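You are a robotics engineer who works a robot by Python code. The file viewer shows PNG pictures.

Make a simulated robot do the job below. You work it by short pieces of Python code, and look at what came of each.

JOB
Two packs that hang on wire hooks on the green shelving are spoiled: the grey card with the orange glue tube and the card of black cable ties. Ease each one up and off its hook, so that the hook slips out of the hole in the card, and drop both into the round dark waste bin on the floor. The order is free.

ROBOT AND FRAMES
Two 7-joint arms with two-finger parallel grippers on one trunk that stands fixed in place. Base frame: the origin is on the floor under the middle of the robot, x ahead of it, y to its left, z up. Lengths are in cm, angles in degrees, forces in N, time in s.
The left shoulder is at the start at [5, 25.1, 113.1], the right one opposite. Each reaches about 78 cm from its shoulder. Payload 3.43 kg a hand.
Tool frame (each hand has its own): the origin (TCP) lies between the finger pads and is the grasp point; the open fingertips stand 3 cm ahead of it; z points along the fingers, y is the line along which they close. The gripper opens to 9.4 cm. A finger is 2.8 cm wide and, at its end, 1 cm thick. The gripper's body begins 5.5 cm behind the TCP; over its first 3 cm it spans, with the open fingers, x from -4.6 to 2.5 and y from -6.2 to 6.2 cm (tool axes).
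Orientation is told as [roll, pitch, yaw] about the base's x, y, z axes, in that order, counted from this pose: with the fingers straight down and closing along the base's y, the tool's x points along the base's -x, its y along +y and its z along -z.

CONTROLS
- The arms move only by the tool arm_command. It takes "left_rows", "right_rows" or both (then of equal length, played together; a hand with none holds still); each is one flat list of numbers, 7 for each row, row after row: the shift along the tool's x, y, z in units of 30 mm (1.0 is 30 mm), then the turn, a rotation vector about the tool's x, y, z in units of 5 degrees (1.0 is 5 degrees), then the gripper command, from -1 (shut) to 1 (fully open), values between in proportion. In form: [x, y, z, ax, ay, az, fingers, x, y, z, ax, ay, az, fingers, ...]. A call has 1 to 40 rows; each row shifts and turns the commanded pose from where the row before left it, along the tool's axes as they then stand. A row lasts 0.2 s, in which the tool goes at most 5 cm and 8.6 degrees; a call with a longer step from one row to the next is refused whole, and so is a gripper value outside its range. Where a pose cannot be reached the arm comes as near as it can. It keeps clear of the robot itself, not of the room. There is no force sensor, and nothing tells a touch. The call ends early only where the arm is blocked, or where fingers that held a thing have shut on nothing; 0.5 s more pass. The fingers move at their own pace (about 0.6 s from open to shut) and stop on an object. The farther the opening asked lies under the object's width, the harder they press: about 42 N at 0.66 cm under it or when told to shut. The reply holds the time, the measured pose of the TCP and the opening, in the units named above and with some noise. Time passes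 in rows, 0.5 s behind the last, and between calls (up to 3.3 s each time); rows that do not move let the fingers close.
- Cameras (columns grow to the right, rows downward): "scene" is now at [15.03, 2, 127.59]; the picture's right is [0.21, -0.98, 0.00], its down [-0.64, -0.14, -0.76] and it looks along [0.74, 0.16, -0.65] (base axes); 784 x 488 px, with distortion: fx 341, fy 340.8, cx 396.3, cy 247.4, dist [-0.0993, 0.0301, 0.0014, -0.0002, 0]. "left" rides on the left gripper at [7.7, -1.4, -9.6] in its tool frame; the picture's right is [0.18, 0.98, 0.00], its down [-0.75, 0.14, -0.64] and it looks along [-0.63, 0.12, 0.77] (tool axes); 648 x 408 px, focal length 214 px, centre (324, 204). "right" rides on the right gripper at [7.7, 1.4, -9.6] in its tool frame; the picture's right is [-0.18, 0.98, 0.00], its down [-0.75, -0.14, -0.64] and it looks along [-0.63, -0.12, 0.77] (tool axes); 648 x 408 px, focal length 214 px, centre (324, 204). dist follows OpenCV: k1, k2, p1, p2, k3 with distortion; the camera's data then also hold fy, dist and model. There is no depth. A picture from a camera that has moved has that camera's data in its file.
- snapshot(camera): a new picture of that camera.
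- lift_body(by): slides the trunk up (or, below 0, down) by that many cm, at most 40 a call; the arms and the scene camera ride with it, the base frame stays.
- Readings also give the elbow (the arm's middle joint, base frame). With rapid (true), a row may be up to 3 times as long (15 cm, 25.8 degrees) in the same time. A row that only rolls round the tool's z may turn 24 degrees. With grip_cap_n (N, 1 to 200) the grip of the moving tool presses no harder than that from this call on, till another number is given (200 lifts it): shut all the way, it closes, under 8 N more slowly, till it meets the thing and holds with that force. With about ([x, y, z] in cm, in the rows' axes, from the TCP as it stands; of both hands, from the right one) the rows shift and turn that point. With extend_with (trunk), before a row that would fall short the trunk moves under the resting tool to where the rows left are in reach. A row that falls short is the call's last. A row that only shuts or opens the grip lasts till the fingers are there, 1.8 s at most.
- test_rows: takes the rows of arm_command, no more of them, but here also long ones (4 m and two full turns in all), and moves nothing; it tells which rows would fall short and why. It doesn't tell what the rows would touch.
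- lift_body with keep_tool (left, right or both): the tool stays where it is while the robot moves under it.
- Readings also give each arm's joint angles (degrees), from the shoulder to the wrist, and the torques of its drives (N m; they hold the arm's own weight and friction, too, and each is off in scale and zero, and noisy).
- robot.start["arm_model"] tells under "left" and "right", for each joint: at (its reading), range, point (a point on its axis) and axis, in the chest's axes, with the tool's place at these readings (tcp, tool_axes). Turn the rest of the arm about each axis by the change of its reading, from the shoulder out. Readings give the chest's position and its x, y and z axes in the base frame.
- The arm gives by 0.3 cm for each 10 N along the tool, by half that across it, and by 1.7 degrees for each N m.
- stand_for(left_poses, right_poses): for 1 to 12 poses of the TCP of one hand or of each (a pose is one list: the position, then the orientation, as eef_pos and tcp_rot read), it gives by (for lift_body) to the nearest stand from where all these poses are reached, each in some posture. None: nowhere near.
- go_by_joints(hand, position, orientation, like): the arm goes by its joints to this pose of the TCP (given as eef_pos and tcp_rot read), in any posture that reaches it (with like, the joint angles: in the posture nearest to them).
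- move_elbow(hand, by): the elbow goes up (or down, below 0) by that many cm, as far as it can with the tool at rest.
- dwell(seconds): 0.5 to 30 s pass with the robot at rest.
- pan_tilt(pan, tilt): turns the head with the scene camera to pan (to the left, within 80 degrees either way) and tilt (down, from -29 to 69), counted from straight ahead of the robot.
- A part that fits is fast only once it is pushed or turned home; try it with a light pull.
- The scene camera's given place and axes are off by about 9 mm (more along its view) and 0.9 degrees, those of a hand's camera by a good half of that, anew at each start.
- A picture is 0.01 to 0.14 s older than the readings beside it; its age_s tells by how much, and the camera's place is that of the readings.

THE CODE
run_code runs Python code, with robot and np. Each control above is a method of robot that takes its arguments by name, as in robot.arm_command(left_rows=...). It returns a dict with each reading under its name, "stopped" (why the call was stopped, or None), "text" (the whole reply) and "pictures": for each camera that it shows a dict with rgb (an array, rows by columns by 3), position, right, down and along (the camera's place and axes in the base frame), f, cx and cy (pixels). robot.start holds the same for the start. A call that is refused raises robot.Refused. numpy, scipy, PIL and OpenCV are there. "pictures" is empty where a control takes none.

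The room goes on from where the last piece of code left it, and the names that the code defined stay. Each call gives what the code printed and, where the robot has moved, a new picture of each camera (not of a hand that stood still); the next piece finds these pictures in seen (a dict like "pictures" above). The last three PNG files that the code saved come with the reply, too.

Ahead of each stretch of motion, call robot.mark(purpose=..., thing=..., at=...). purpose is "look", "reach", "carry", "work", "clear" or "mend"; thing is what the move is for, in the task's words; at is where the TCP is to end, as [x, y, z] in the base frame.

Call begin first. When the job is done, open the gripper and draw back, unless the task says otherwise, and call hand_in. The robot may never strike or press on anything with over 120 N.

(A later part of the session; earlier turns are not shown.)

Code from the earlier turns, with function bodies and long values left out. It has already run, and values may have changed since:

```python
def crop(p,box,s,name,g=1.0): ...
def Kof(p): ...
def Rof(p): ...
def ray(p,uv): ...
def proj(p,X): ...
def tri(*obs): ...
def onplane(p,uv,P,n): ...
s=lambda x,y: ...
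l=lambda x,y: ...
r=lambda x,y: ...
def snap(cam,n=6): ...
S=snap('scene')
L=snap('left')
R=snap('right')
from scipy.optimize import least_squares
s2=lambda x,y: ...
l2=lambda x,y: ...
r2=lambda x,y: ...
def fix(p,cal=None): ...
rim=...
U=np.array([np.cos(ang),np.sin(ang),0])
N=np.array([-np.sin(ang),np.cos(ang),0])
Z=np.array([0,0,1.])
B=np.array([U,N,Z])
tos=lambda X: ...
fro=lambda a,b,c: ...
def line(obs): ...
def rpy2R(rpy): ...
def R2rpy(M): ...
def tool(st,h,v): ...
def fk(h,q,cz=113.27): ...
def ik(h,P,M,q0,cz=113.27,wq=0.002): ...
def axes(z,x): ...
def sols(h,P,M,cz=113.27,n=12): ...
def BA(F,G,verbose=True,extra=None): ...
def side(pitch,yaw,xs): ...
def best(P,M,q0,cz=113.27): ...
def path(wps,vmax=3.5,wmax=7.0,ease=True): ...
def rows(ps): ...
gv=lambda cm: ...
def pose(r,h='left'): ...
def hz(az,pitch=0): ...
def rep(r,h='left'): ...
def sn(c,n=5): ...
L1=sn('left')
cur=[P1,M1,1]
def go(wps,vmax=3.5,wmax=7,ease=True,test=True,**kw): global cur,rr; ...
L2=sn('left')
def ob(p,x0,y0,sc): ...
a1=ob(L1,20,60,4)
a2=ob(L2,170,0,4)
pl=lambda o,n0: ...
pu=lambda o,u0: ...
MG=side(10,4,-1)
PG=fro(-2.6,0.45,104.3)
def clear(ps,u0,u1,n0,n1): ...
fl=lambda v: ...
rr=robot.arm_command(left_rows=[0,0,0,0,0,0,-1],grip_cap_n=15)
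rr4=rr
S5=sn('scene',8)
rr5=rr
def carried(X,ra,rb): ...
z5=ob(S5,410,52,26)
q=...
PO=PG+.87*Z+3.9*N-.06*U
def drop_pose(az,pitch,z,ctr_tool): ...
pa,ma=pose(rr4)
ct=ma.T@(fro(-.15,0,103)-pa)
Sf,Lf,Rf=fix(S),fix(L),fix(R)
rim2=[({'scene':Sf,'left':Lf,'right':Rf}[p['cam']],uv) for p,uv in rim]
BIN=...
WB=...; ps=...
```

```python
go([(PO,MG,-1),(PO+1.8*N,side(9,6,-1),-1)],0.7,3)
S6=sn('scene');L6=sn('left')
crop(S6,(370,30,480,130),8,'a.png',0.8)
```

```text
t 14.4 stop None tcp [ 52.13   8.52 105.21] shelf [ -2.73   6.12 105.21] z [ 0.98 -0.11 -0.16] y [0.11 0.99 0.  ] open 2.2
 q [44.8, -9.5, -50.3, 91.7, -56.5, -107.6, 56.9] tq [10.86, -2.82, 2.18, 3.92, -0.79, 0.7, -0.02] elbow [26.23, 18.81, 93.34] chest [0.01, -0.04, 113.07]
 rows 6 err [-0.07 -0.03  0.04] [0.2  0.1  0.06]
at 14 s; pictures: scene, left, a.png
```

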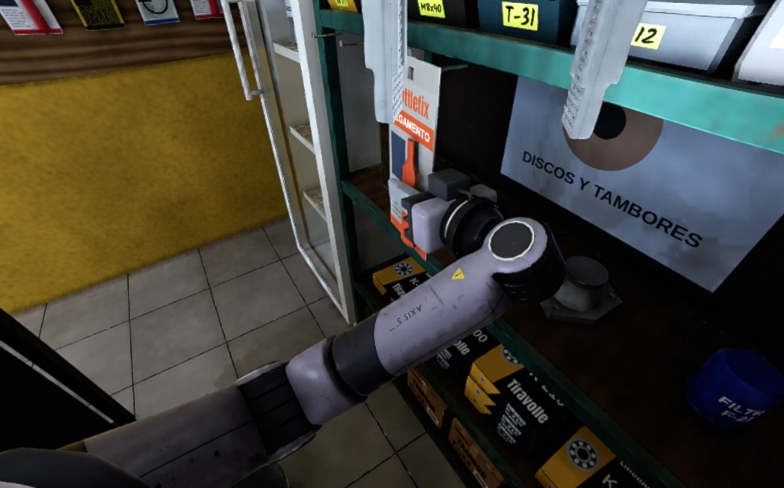

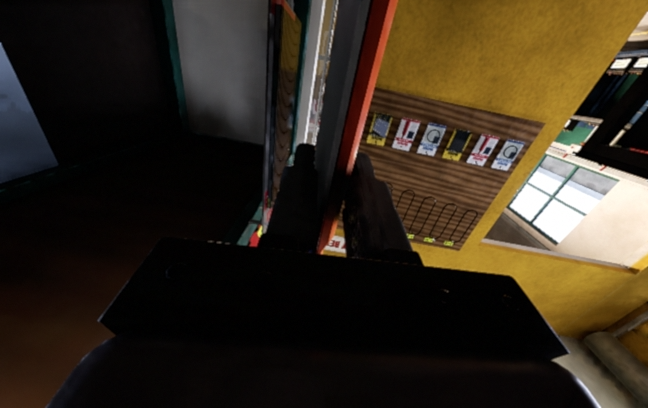

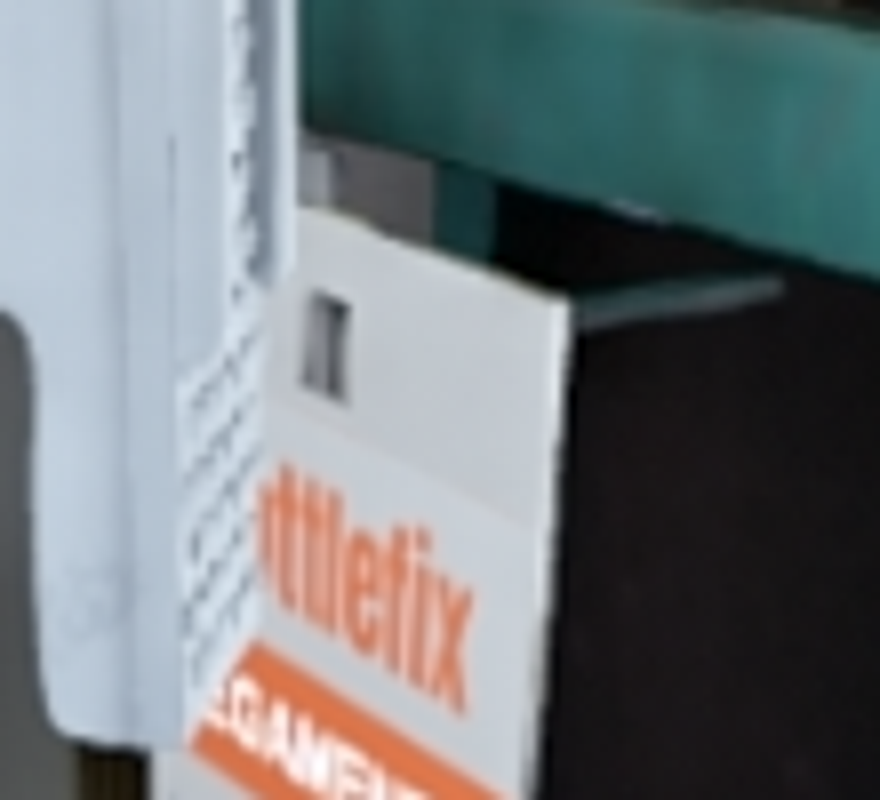

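```python
PD,MD=drop_pose(60,14,52.5,ct)
WB=[(fro(0,15,100.5),side(8,15,-1),-1),(np.array([39,31,84.]),hz(38,10),-1),(np.array([27.5,41.5,67.]),hz(52,12),-1),(PD,MD,-1)]
robot.mark(purpose='carry',thing='the grey card with the orange glue tube',at=fl(PD))
go(WB,4,7)
S7=sn('scene');R7=sn('right')
crop(S7,(100,330,400,488),4,'a.png',0.5)
crop(R7,(360,0,560,100),6,'b.png',0.5)
```

```text
t 18.8 stop None tcp [22.77 43.99 52.62] shelf [ 2.15 51.91 52.62] z [ 0.94  0.24 -0.24] y [-0.25  0.97 -0.  ] open 2.2
 q [-5.7, 14.6, -38.5, 37.3, -71.7, -74.7, 154.5] tq [1.74, 4.03, 0.73, 1.36, -0.36, -0.86, 0.01] elbow [3.73, 31.27, 83.96] chest [0.02, -0.03, 113.1]
 rows 20 err [-0.02  0.04  0.12] [ 0.01 -0.3  -0.12]
at 19 s; pictures: scene, left, a.png, b.png
```

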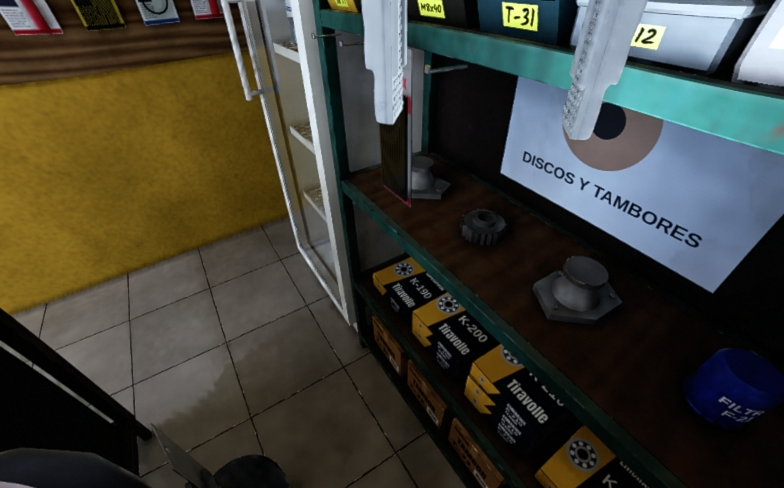

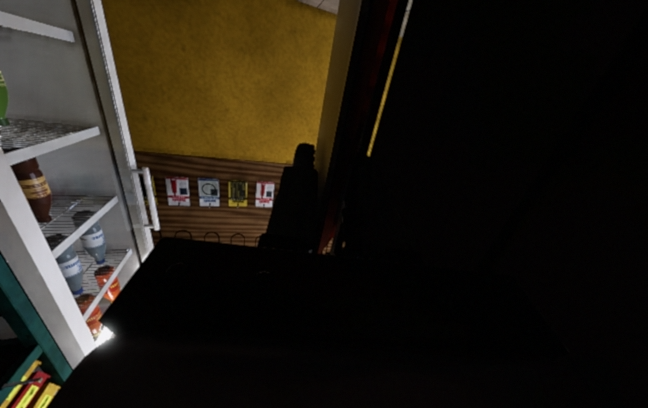

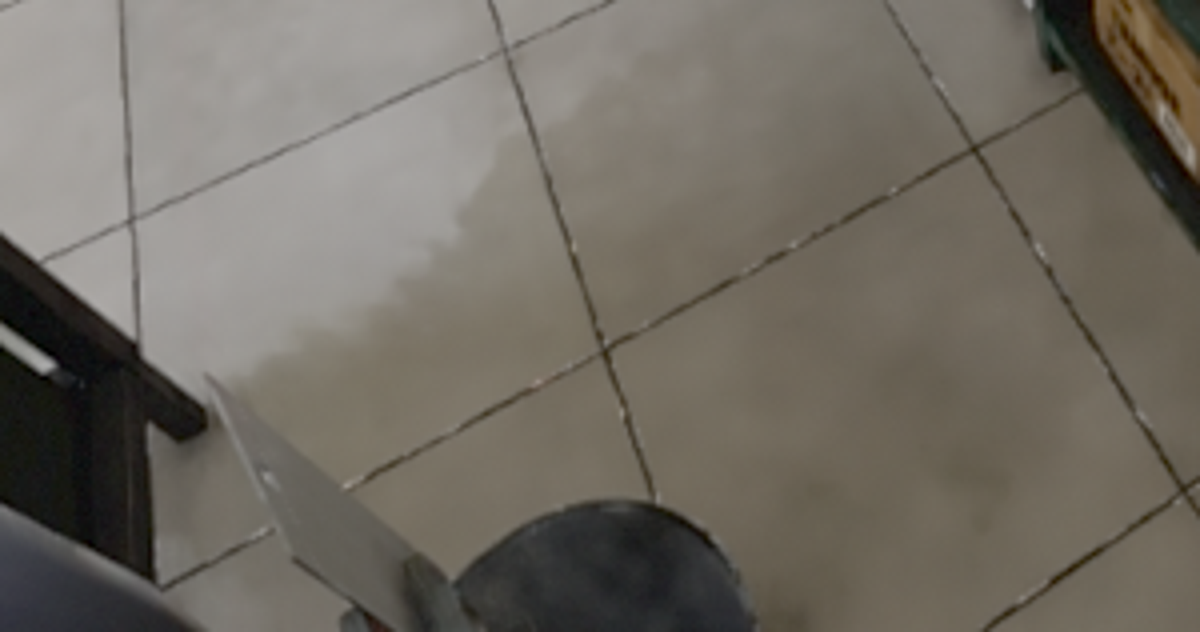

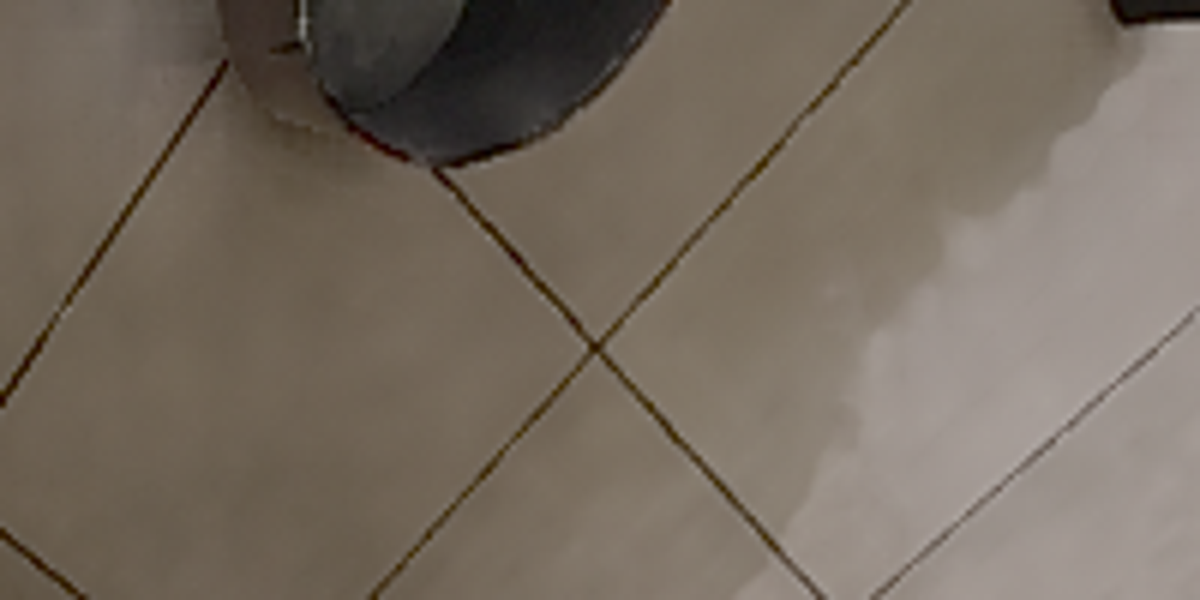

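```python
for X in[fro(5.25,-.7,120.1),fro(-5.7,0,120.1)]:print((proj(fix(S7),carried(X,rr4,rr))[0]+.5-[100,330])*4)
print([carried(X,rr4,rr) for X in[fro(5.4,-.7,93.9),fro(-5.6,0,93.9)]])
robot.mark(purpose='clear',thing='the grey card with the orange glue tube',at=fl(PD))
rr=robot.arm_command(left_rows=[0,0,0,0,0,0,gv(7.5)]);cur[2]=gv(7.5);rep(rr)
S8=sn('scene');R8=sn('right')
crop(S8,(170,400,330,488),6,'a.png',0.5)
crop(R8,(360,0,500,70),7,'b.png',0.5)
crop(R8,(360,195,460,300),8,'c.png',0.6)
```

```text
[207.02 362.41]
[299.3  542.16]
[array([27.05, 50.14, 41.59]), array([21.61, 40.58, 42.28])]
t 19.7 stop None tcp [22.71 43.88 52.72] shelf [ 2.03 51.87 52.72] z [ 0.94  0.24 -0.24] y [-0.25  0.97 -0.  ] open 7.51
 q [-6.1, 14.9, -38.3, 38.5, -71.3, -74.6, 153.7] tq [0.74, 4.47, 0.84, 1.4, -0.4, -0.81, 0.01] elbow [3.69, 31.66, 84.05] chest [0.02, -0.04, 113.1]
at 20 s; pictures: scene, left, a.png, b.png, c.png
```

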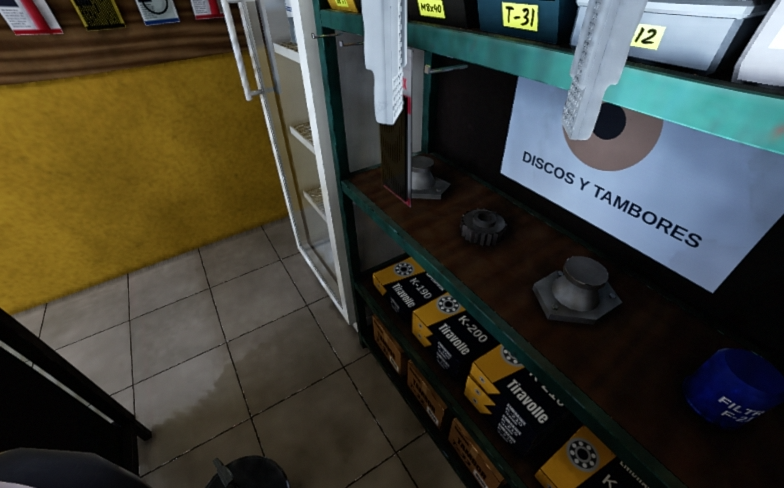

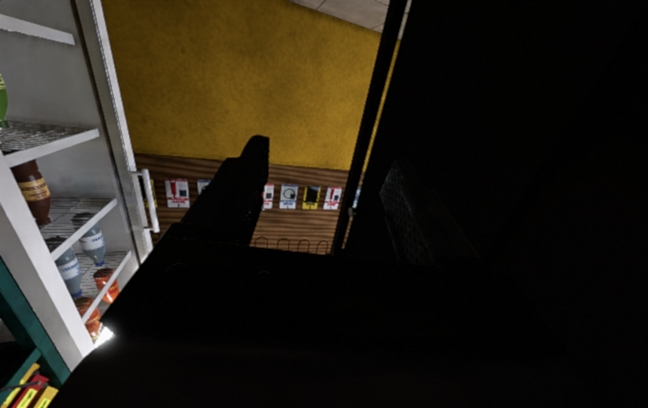

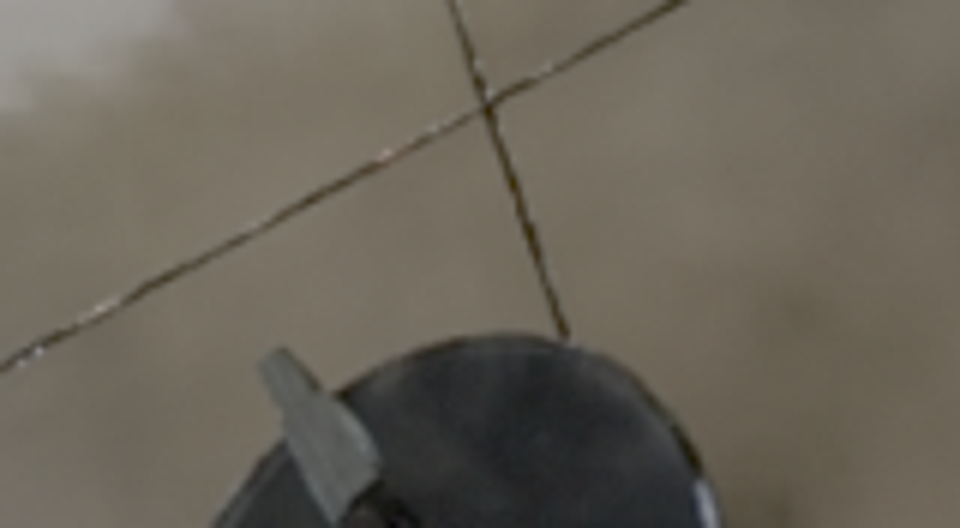

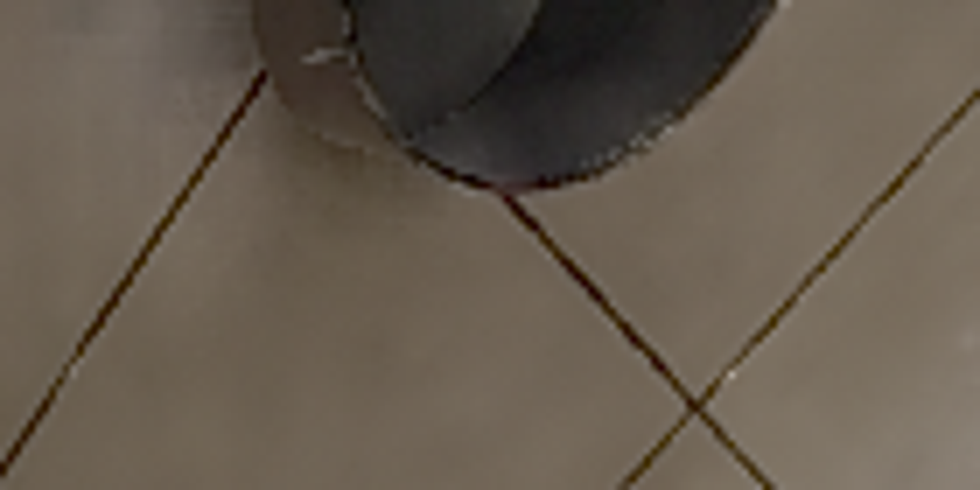

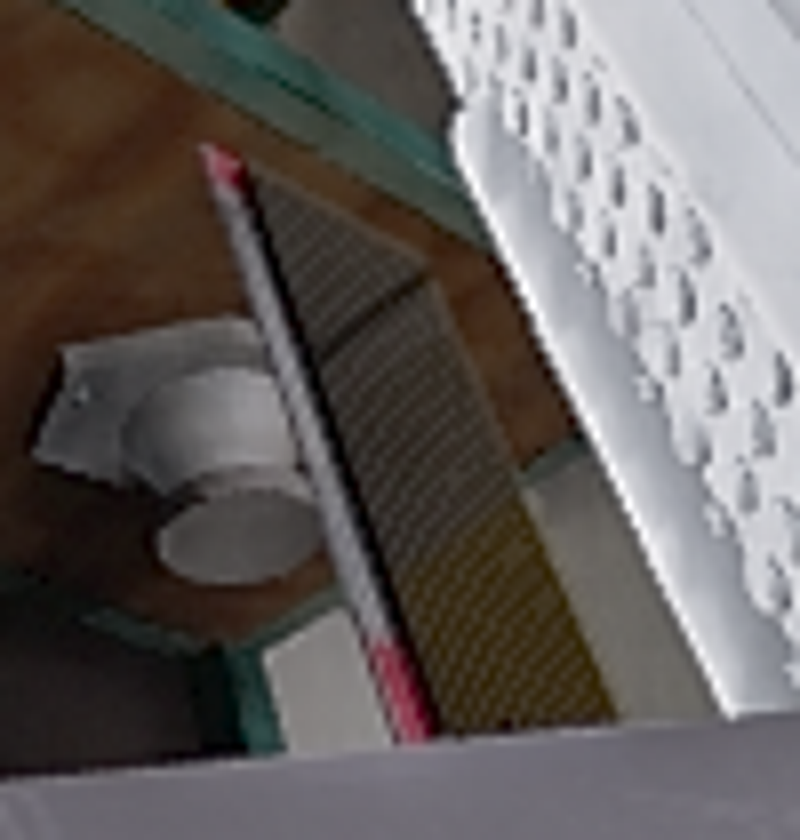

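```python
robot.mark(purpose='look',thing='the waste bin and the hook of the card of black cable ties',at=fl(PD))
rh=robot.pan_tilt(pan=47,tilt=42);rep(rh)
S9=sn('scene',8);print(S9['position'])
crop(S9,(0,0,784,488),2,'a.png',0.5)
c=proj(fix(S9),fro(11.05,1.3,119))[0];print(c);cx,cy=int(c[0]),int(c[1])
crop(S9,(cx-25,cy-18,cx+25,cy+18),22,'b.png',0.8)
```

```text
t 21.7 stop None tcp [22.7  43.89 52.72] shelf [ 2.03 51.89 52.72] z [ 0.94  0.24 -0.24] y [-0.25  0.97  0.  ] open 7.51
 q [-6.1, 15.0, -38.3, 38.5, -71.4, -74.6, 153.6] tq [1.24, 3.99, 0.83, 1.39, -0.4, -0.82, 0.03] elbow [3.69, 31.66, 84.05] chest [0.02, -0.04, 113.1]
[ 12.2    6.8  127.43]
[674.74  65.1 ]
at 22 s; pictures: scene, a.png, b.png
```

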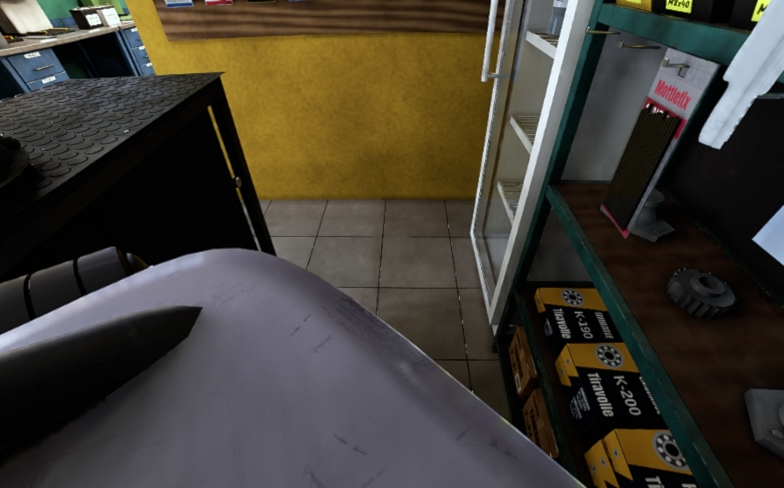

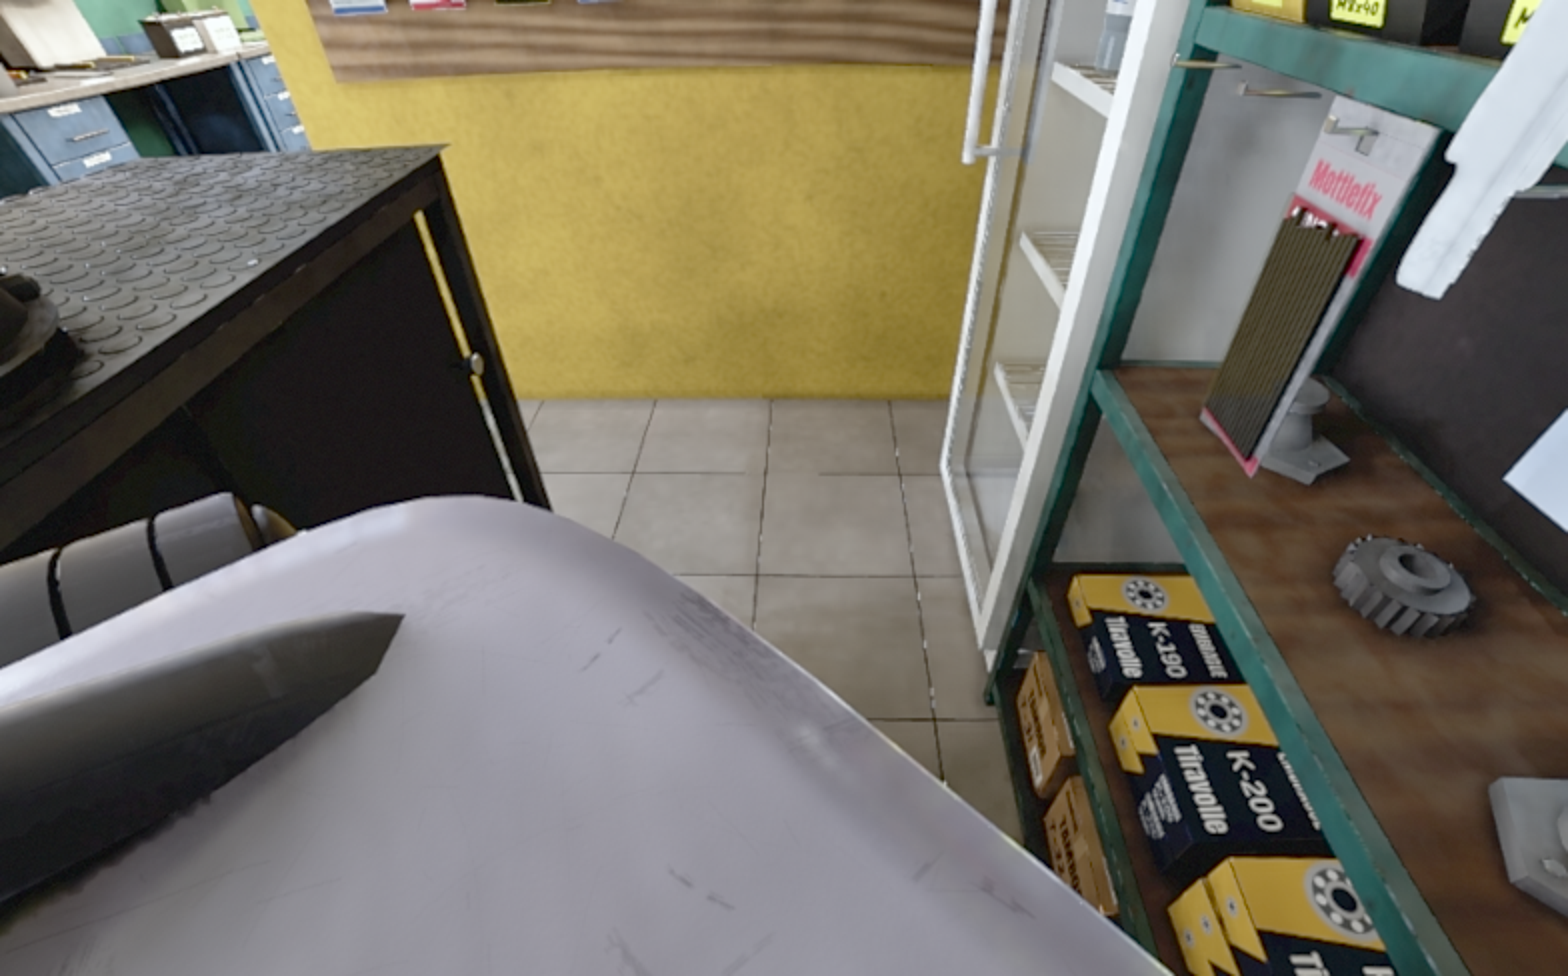

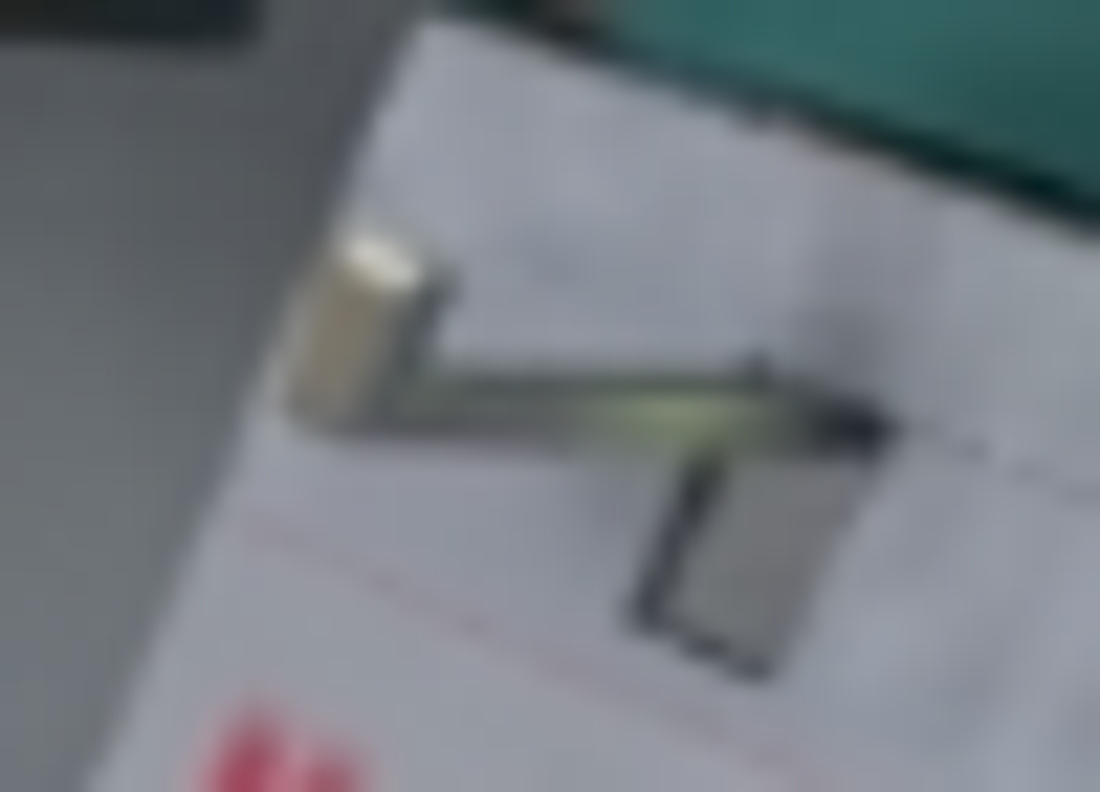

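```python
z9=ob(S9,cx-25,cy-18,22);f9=ob(S9,0,0,2)
for nm,o in[('TL',z9(755,360)),('TR',z9(902,422)),('BL',z9(618,620)),('BR',z9(772,688)),('cardTL',z9(422,15)),('cardTR',f9(1440,128)),('cardBR',f9(1253,478)),('cardBL',f9(1200,418))]:print('hole',nm,pl(o,0))
for nm,o in[('tip top R',z9(402,295)),('tip bot R',z9(340,440)),('tip back top R',z9(455,280)),('wire bottom',z9(600,452))]:print(nm,pu(o,10.75))
print(tos(tri((fix(S9),f9(1253,478)[1]),(fix(L1),a1(729,284)[1]),(fix(L2),a2(574,20)[1]))[0]))
MT=side(10,2,-1);PTG=fro(9.6,0.4,104.3)
WT=[(np.array([31,41,68.]),hz(48,10),gv(7.5)),(fro(4,22,89),side(3,15,-1),gv(7.5)),(fro(2.0,8,101),side(0,15,-1),gv(7.5)),(fro(2.3,2.2,103.3),side(3,10,-1),gv(7))]
WT2=[(fro(6,0.7,104),side(8,4,-1),gv(6)),(PTG,MT,gv(5))]
ps=path([tuple(cur)]+WT+WT2,3.6,6)
clear(ps[-10:],6.55,15.6,-.3,1)
print(len(ps),robot.test_rows(left_rows=rows(ps+path([(PTG,MT,-1),(PTG+.8*Z+5*N,MT,-1)])[1:]))['text'])
```

```text
hole TL [ 11.6    0.   119.15]
hole TR [ 10.34  -0.   119.14]
hole BL [ 11.68   0.   117.77]
hole BR [ 10.31   0.   117.78]
hole cardTL [ 15.46   0.   120.12]
hole cardTR [  6.39   0.   120.28]
hole cardBR [ 5.93  0.   95.66]
hole cardBL [14.82  0.   94.87]
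tip top R [ 10.75   2.8  119.6 ]
tip bot R [ 10.75   2.78 118.87]
tip back top R [ 10.75   2.54 119.68]
wire bottom [ 10.75   1.29 118.85]
[ 6.72 -0.41 95.08]
[ 3.69 19.76 91.1 ] 7.5 [12.6 21.6]
[ 3.24 17.2  93.62] 7.5 [10.1 19. ]
[ 2.77 14.6  96.09] 7.5 [ 7.7 16.4]
[ 2.35 11.93 98.38] 7.5 [ 5.4 13.8]
[  2.06   9.12 100.36] 7.5 [ 3.6 11. ]
[  1.8    5.85 101.96] 7.3 [2.7 7.8]
[  2.06   2.52 103.18] 7.0 [2.5 4.5]
[  4.52   1.09 103.8 ] 6.4 [2.  2.9]
[  7.75   0.43 104.18] 5.5 [2. 2.]
[  9.6   0.4 104.3] 5.0 [1.7 1.8]
25 every row is in reach
at 22 s; pictures: scene
```

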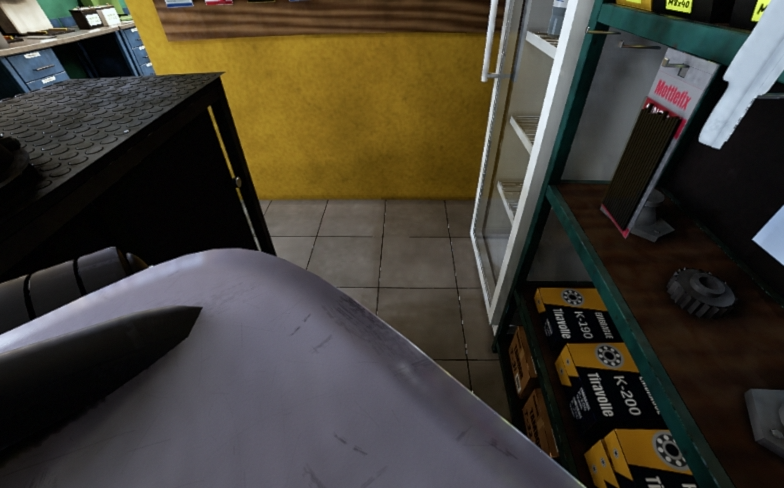

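```python
PTG=fro(9.6,0.25,104.3);WT2=[(fro(6,0.55,104),side(8,4,-1),gv(6)),(PTG,MT,gv(5))]
fine=path([tuple(cur)]+WT+WT2,0.1,0.18,ease=False)
idx=[0];n=len(fine)-1
while idx[-1]<n:
    i=idx[-1];step=int(min(40,18+i*0.8,8+(n-i)*0.16));idx.append(min(n,i+step))
ps=[fine[i] for i in idx];rw=rows(ps);t=robot.test_rows(left_rows=rw)['text'];print(len(ps),t)
if 'every row' in t:
    robot.mark(purpose='reach',thing='the card of black cable ties',at=fl(PTG))
    rr=robot.arm_command(left_rows=rw);cur=list(WT2[-1]);rep(rr)
    S10=sn('scene');L10=sn('left')
    crop(S10,(560,30,784,290),4,'a.png',0.7);crop(L10,(240,0,440,270),4,'b.png',0.5)
```

```text
27 every row is in reach
t 27.3 stop None tcp [ 64.97  13.39 104.25] shelf [  9.72   0.33 104.25] z [ 0.98 -0.04 -0.17] y [ 0.04  1.   -0.  ] open 4.93
 q [55.0, -14.6, -31.6, 59.6, -58.0, -86.0, 66.3] tq [13.55, -1.76, 0.6, 5.15, -0.99, 0.52, 0.02] elbow [29.35, 16.34, 98.09] chest [0.02, -0.04, 113.06]
at 27 s; pictures: scene, left, a.png, b.png
```

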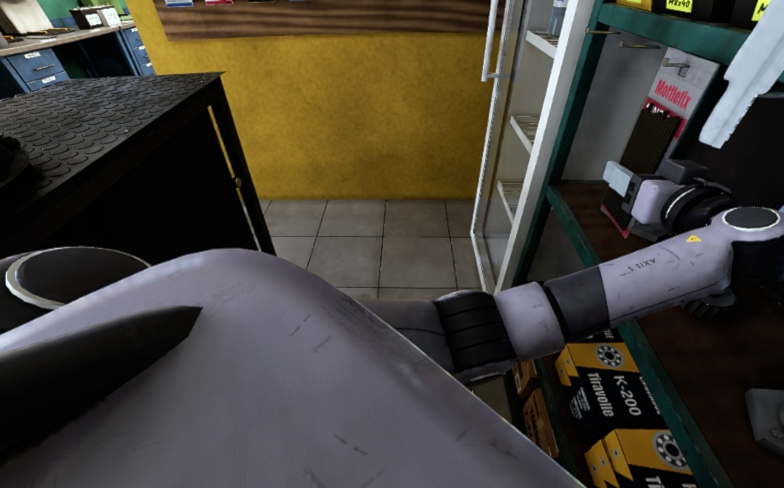

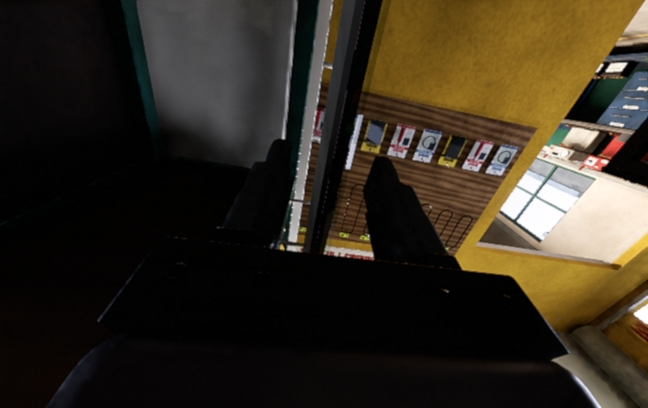

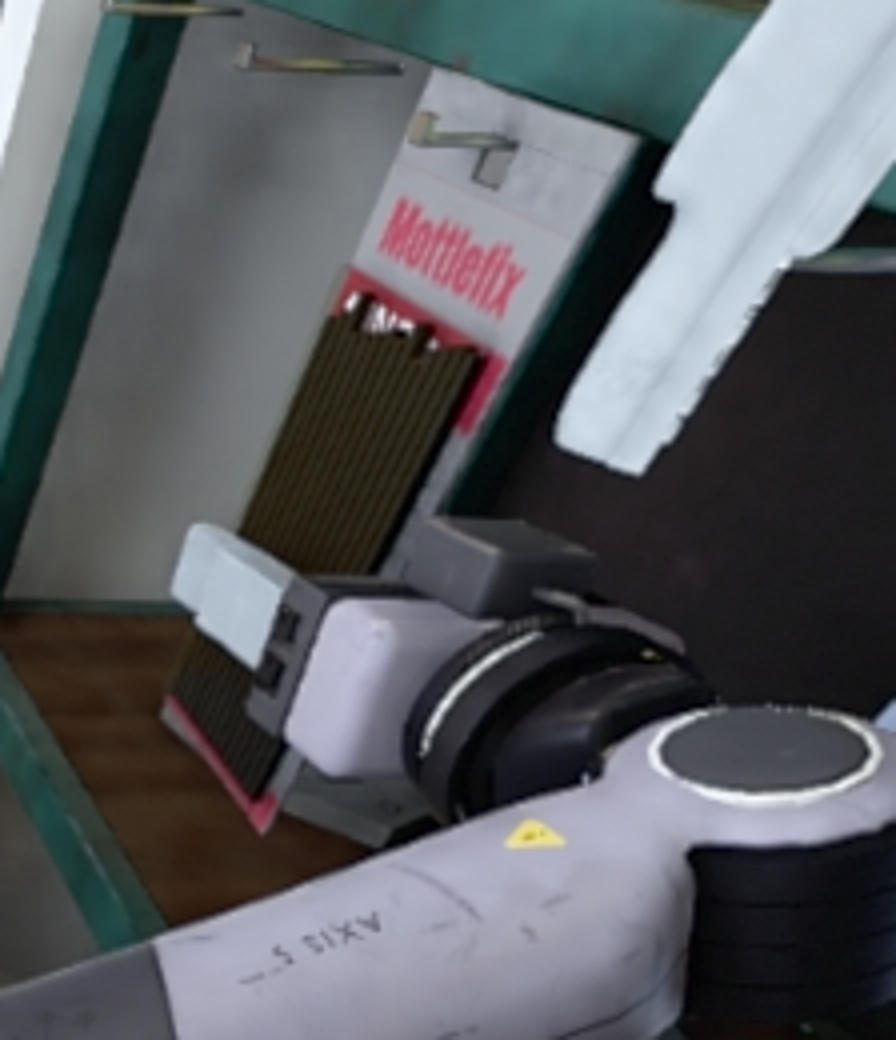

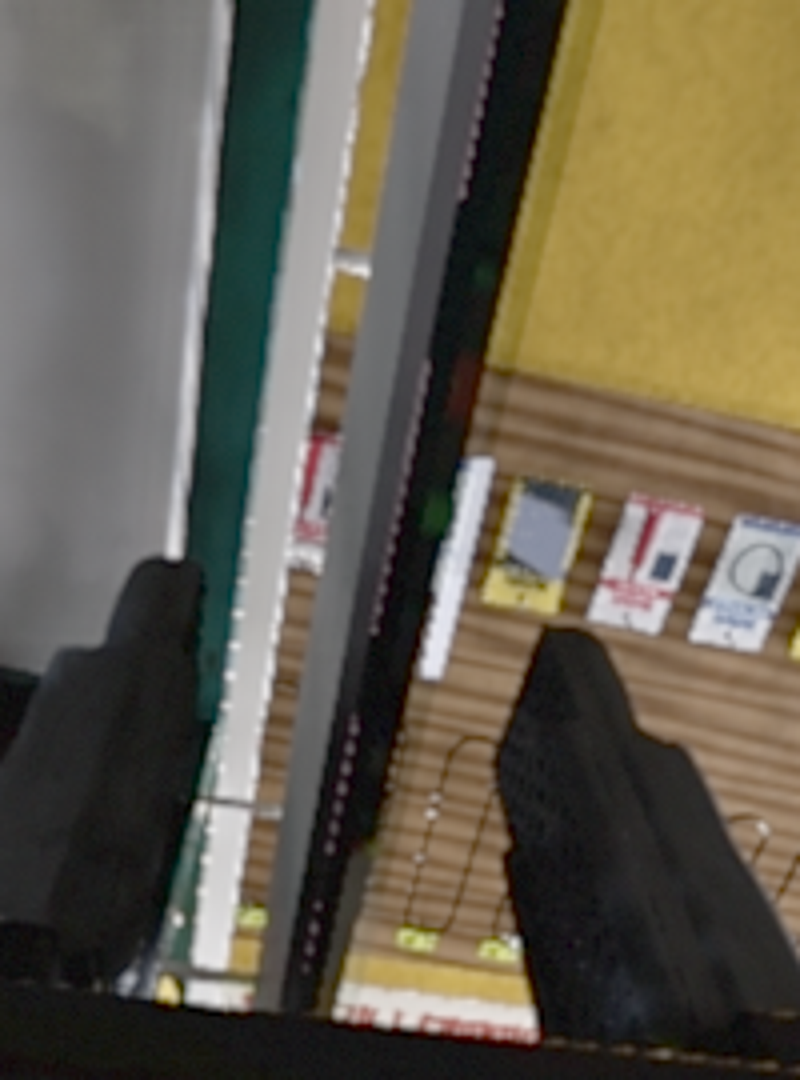

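```python
rr=robot.arm_command(left_rows=[0,0,0,0,0,0,-1],grip_cap_n=15);cur[2]=-1;rep(rr);rr11=rr
S11=sn('scene',8)
crop(S11,(cx-25,cy-18,cx+25,cy+18),22,'a.png',0.8)
```

```text
t 30.1 stop None tcp [ 64.98  13.39 104.24] shelf [  9.73   0.33 104.24] z [ 0.98 -0.04 -0.17] y [ 0.04  1.   -0.  ] open 1.5
 q [55.0, -14.5, -31.6, 59.6, -58.0, -85.9, 66.2] tq [13.94, -2.12, 0.99, 4.82, -0.89, 0.41, 0.0] elbow [29.35, 16.34, 98.09] chest [0.02, -0.04, 113.06]
at 30 s; pictures: scene, left, a.png
```

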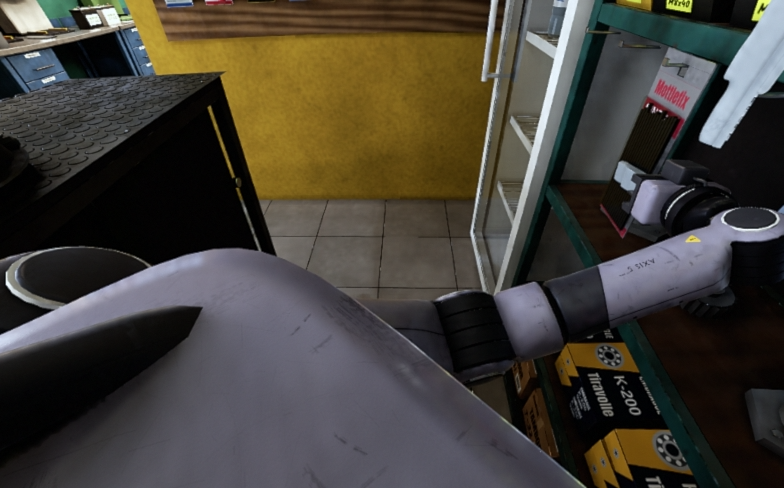

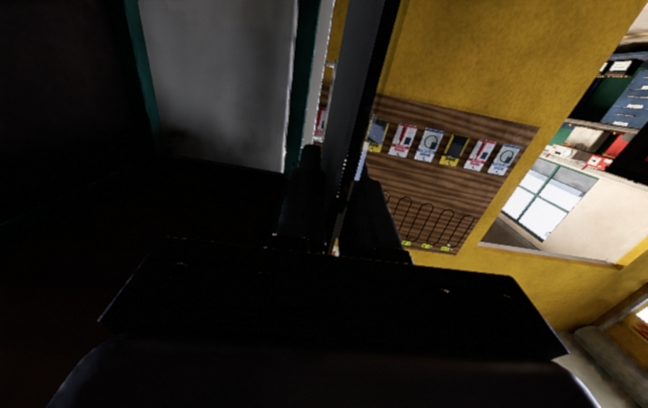

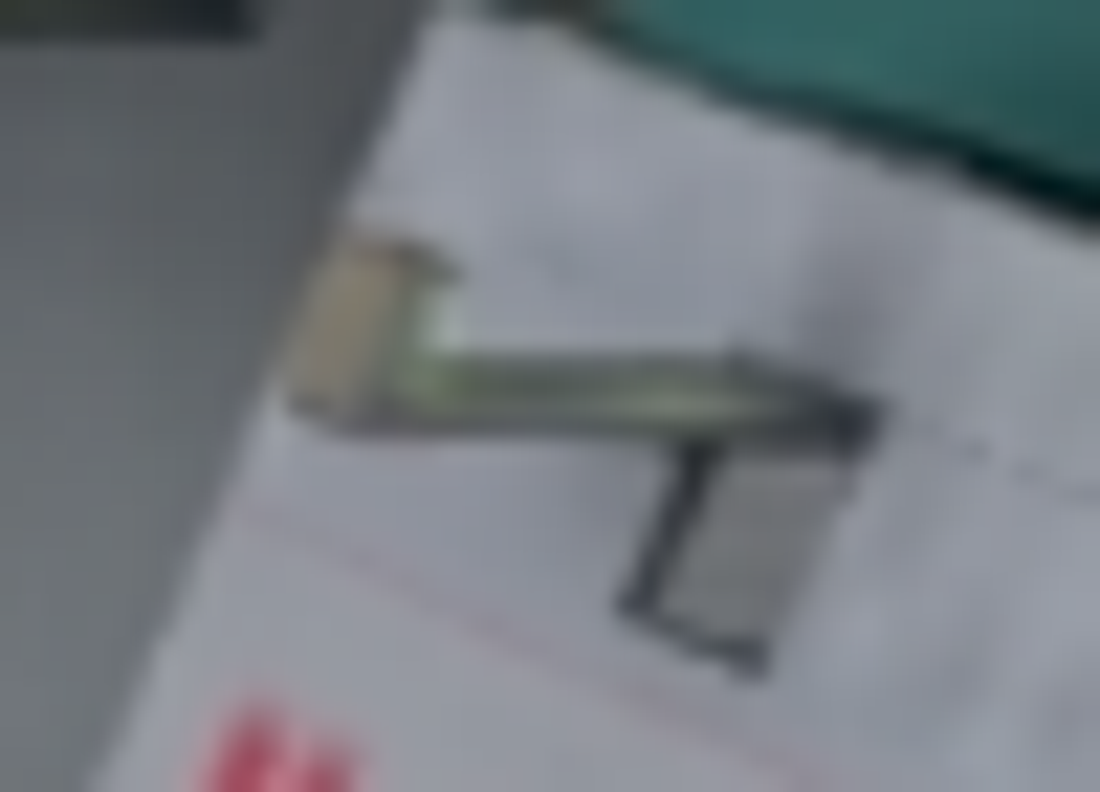

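```python
robot.mark(purpose='work',thing='the card of black cable ties',at=fl(PTG+.75*Z+5.3*N))
go([(PTG+.62*Z+.65*N+.05*U,MT,-1),(PTG+.72*Z+2.1*N+.1*U,MT,-1)],0.7,3)
S12=sn('scene',8);rr12=rr
print('moved',B@(pose(rr12)[0]-pose(rr11)[0]))
h=tos(carried(fro(11,0.05,118.45),rr11,rr12));print('hole',h)
crop(S12,(cx-25,cy-18,cx+15,cy+14),26,'a.png',0.9)
```

```text
t 31.5 stop None tcp [ 63.37  14.84 104.98] shelf [  9.64   2.49 104.98] z [ 0.98 -0.04 -0.17] y [ 0.04  1.   -0.  ] open 1.49
 q [51.9, -12.1, -31.4, 68.3, -57.7, -87.6, 61.5] tq [13.86, -1.76, 0.96, 4.72, -1.03, 0.51, 0.03] elbow [28.54, 17.86, 96.53] chest [0.02, -0.04, 113.06]
 rows 5 err [-0.06  0.14 -0.04] [ 0.1  -0.   -0.05]
moved [-0.09  2.16  0.74]
hole [ 10.96   2.2  119.19]
at 32 s; pictures: scene, left, a.png
```

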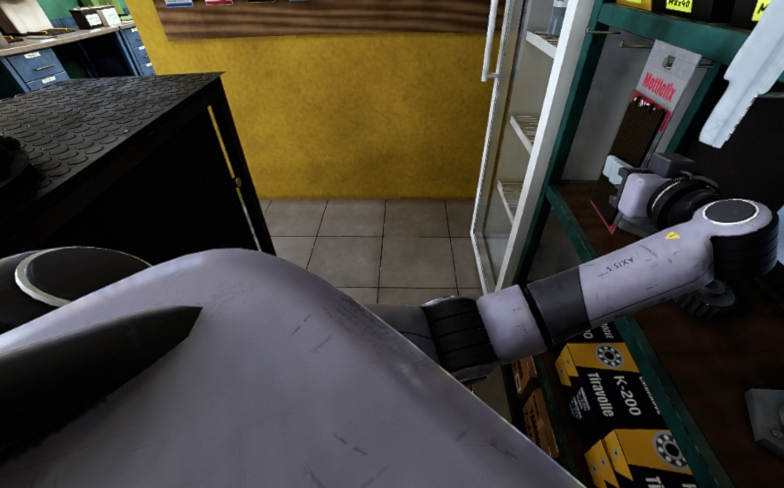

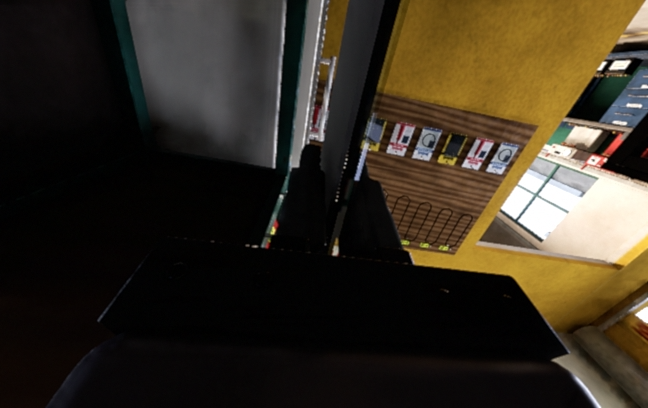

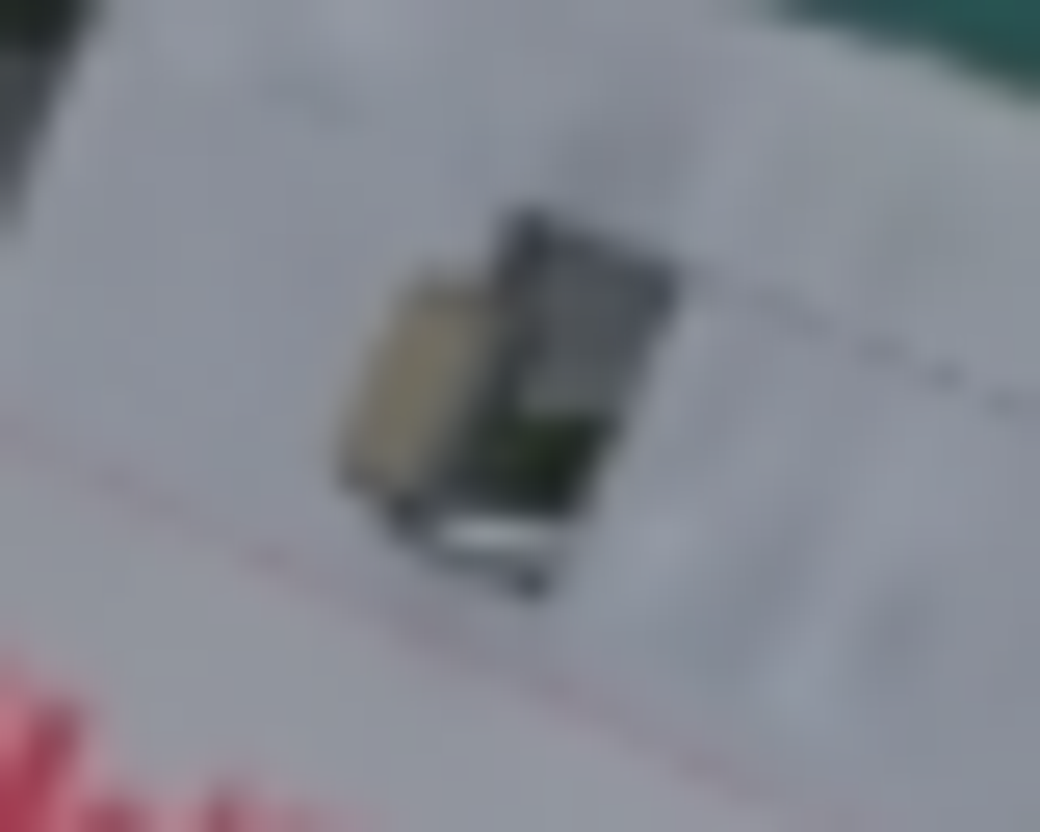

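```python
z12=ob(S12,cx-25,cy-18,26)
H=[pl(o,2.2) for o in[z12(515,200),z12(685,270),z12(378,533),z12(540,608)]];T_=[pl(o,2.8) for o in[z12(412,268),z12(480,312),z12(330,480),z12(400,515)]]
print(H,T_)
if H[0][2]-T_[0][2]>.1 and T_[2][2]-H[2][2]>.1:
    PO=PTG+.75*Z+3.5*N+.15*U
    go([(PO,MT,-1),(PO+1.8*N,side(9,3,-1),-1)],0.7,3)
    S13=sn('scene');crop(S13,(600,20,720,120),8,'a.png',0.8)
```

```text
[array([ 11.76,   2.2 , 119.98]), array([ 10.48,   2.2 , 119.97]), array([ 11.68,   2.2 , 118.56]), array([ 10.4 ,   2.2 , 118.56])] [array([ 11.41,   2.8 , 119.76]), array([ 10.84,   2.8 , 119.7 ]), array([ 11.33,   2.8 , 118.86]), array([ 10.76,   2.8 , 118.85])]
t 33.0 stop None tcp [ 61.09  17.03 105.06] shelf [  9.62   5.65 105.06] z [ 0.99 -0.05 -0.16] y [0.05 1.   0.  ] open 1.49
 q [46.6, -8.1, -31.8, 79.6, -57.6, -88.4, 57.0] tq [13.23, -1.64, 0.96, 4.53, -1.02, 0.71, 0.04] elbow [27.42, 19.85, 94.32] chest [0.03, -0.04, 113.06]
 rows 6 err [-0.13  0.1   0.01] [-0.1   0.   -0.02]
at 33 s; pictures: scene, left, a.png
```

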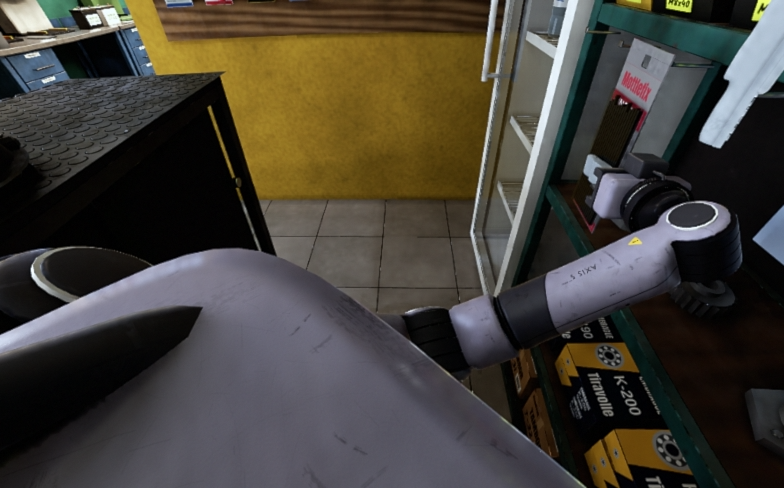

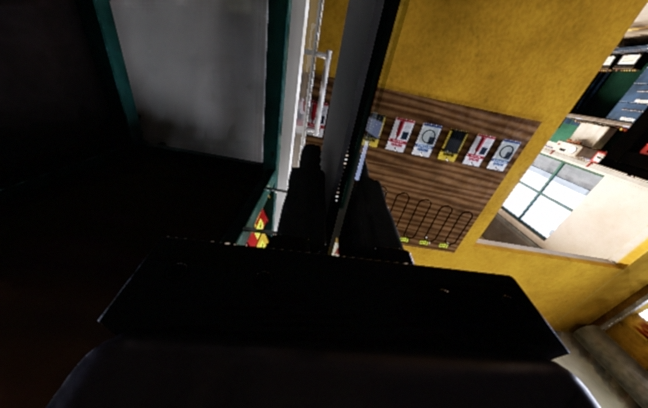

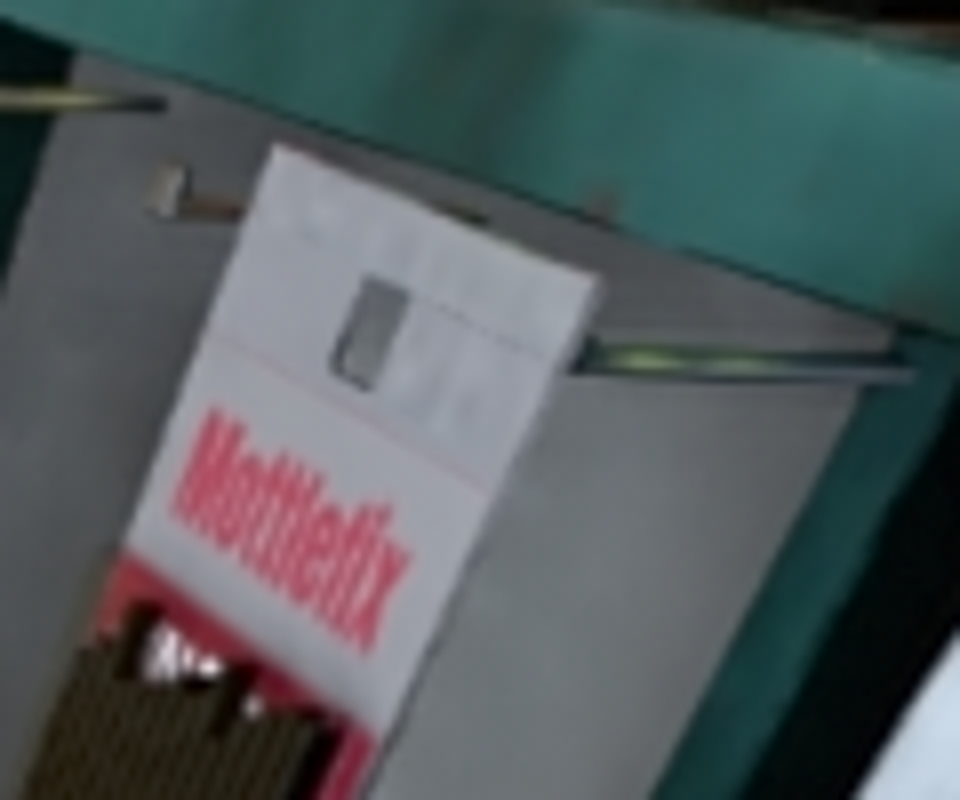

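```python
robot.mark(purpose='look',thing='the round dark waste bin',at=fl(cur[0]))
rh=robot.pan_tilt(pan=-3,tilt=59)
S14=sn('scene',8);print(S14['position'])
c=proj(fix(S14),[BIN[0],BIN[1],20])[0];bx,by=int(c[0]),int(c[1]);print(bx,by)
crop(S14,(bx-80,by-70,bx+80,by+70),7,'a.png',0.5)
```

```text
[ 13.28  -0.39 124.9 ]
240 410
at 35 s; pictures: scene, a.png
```

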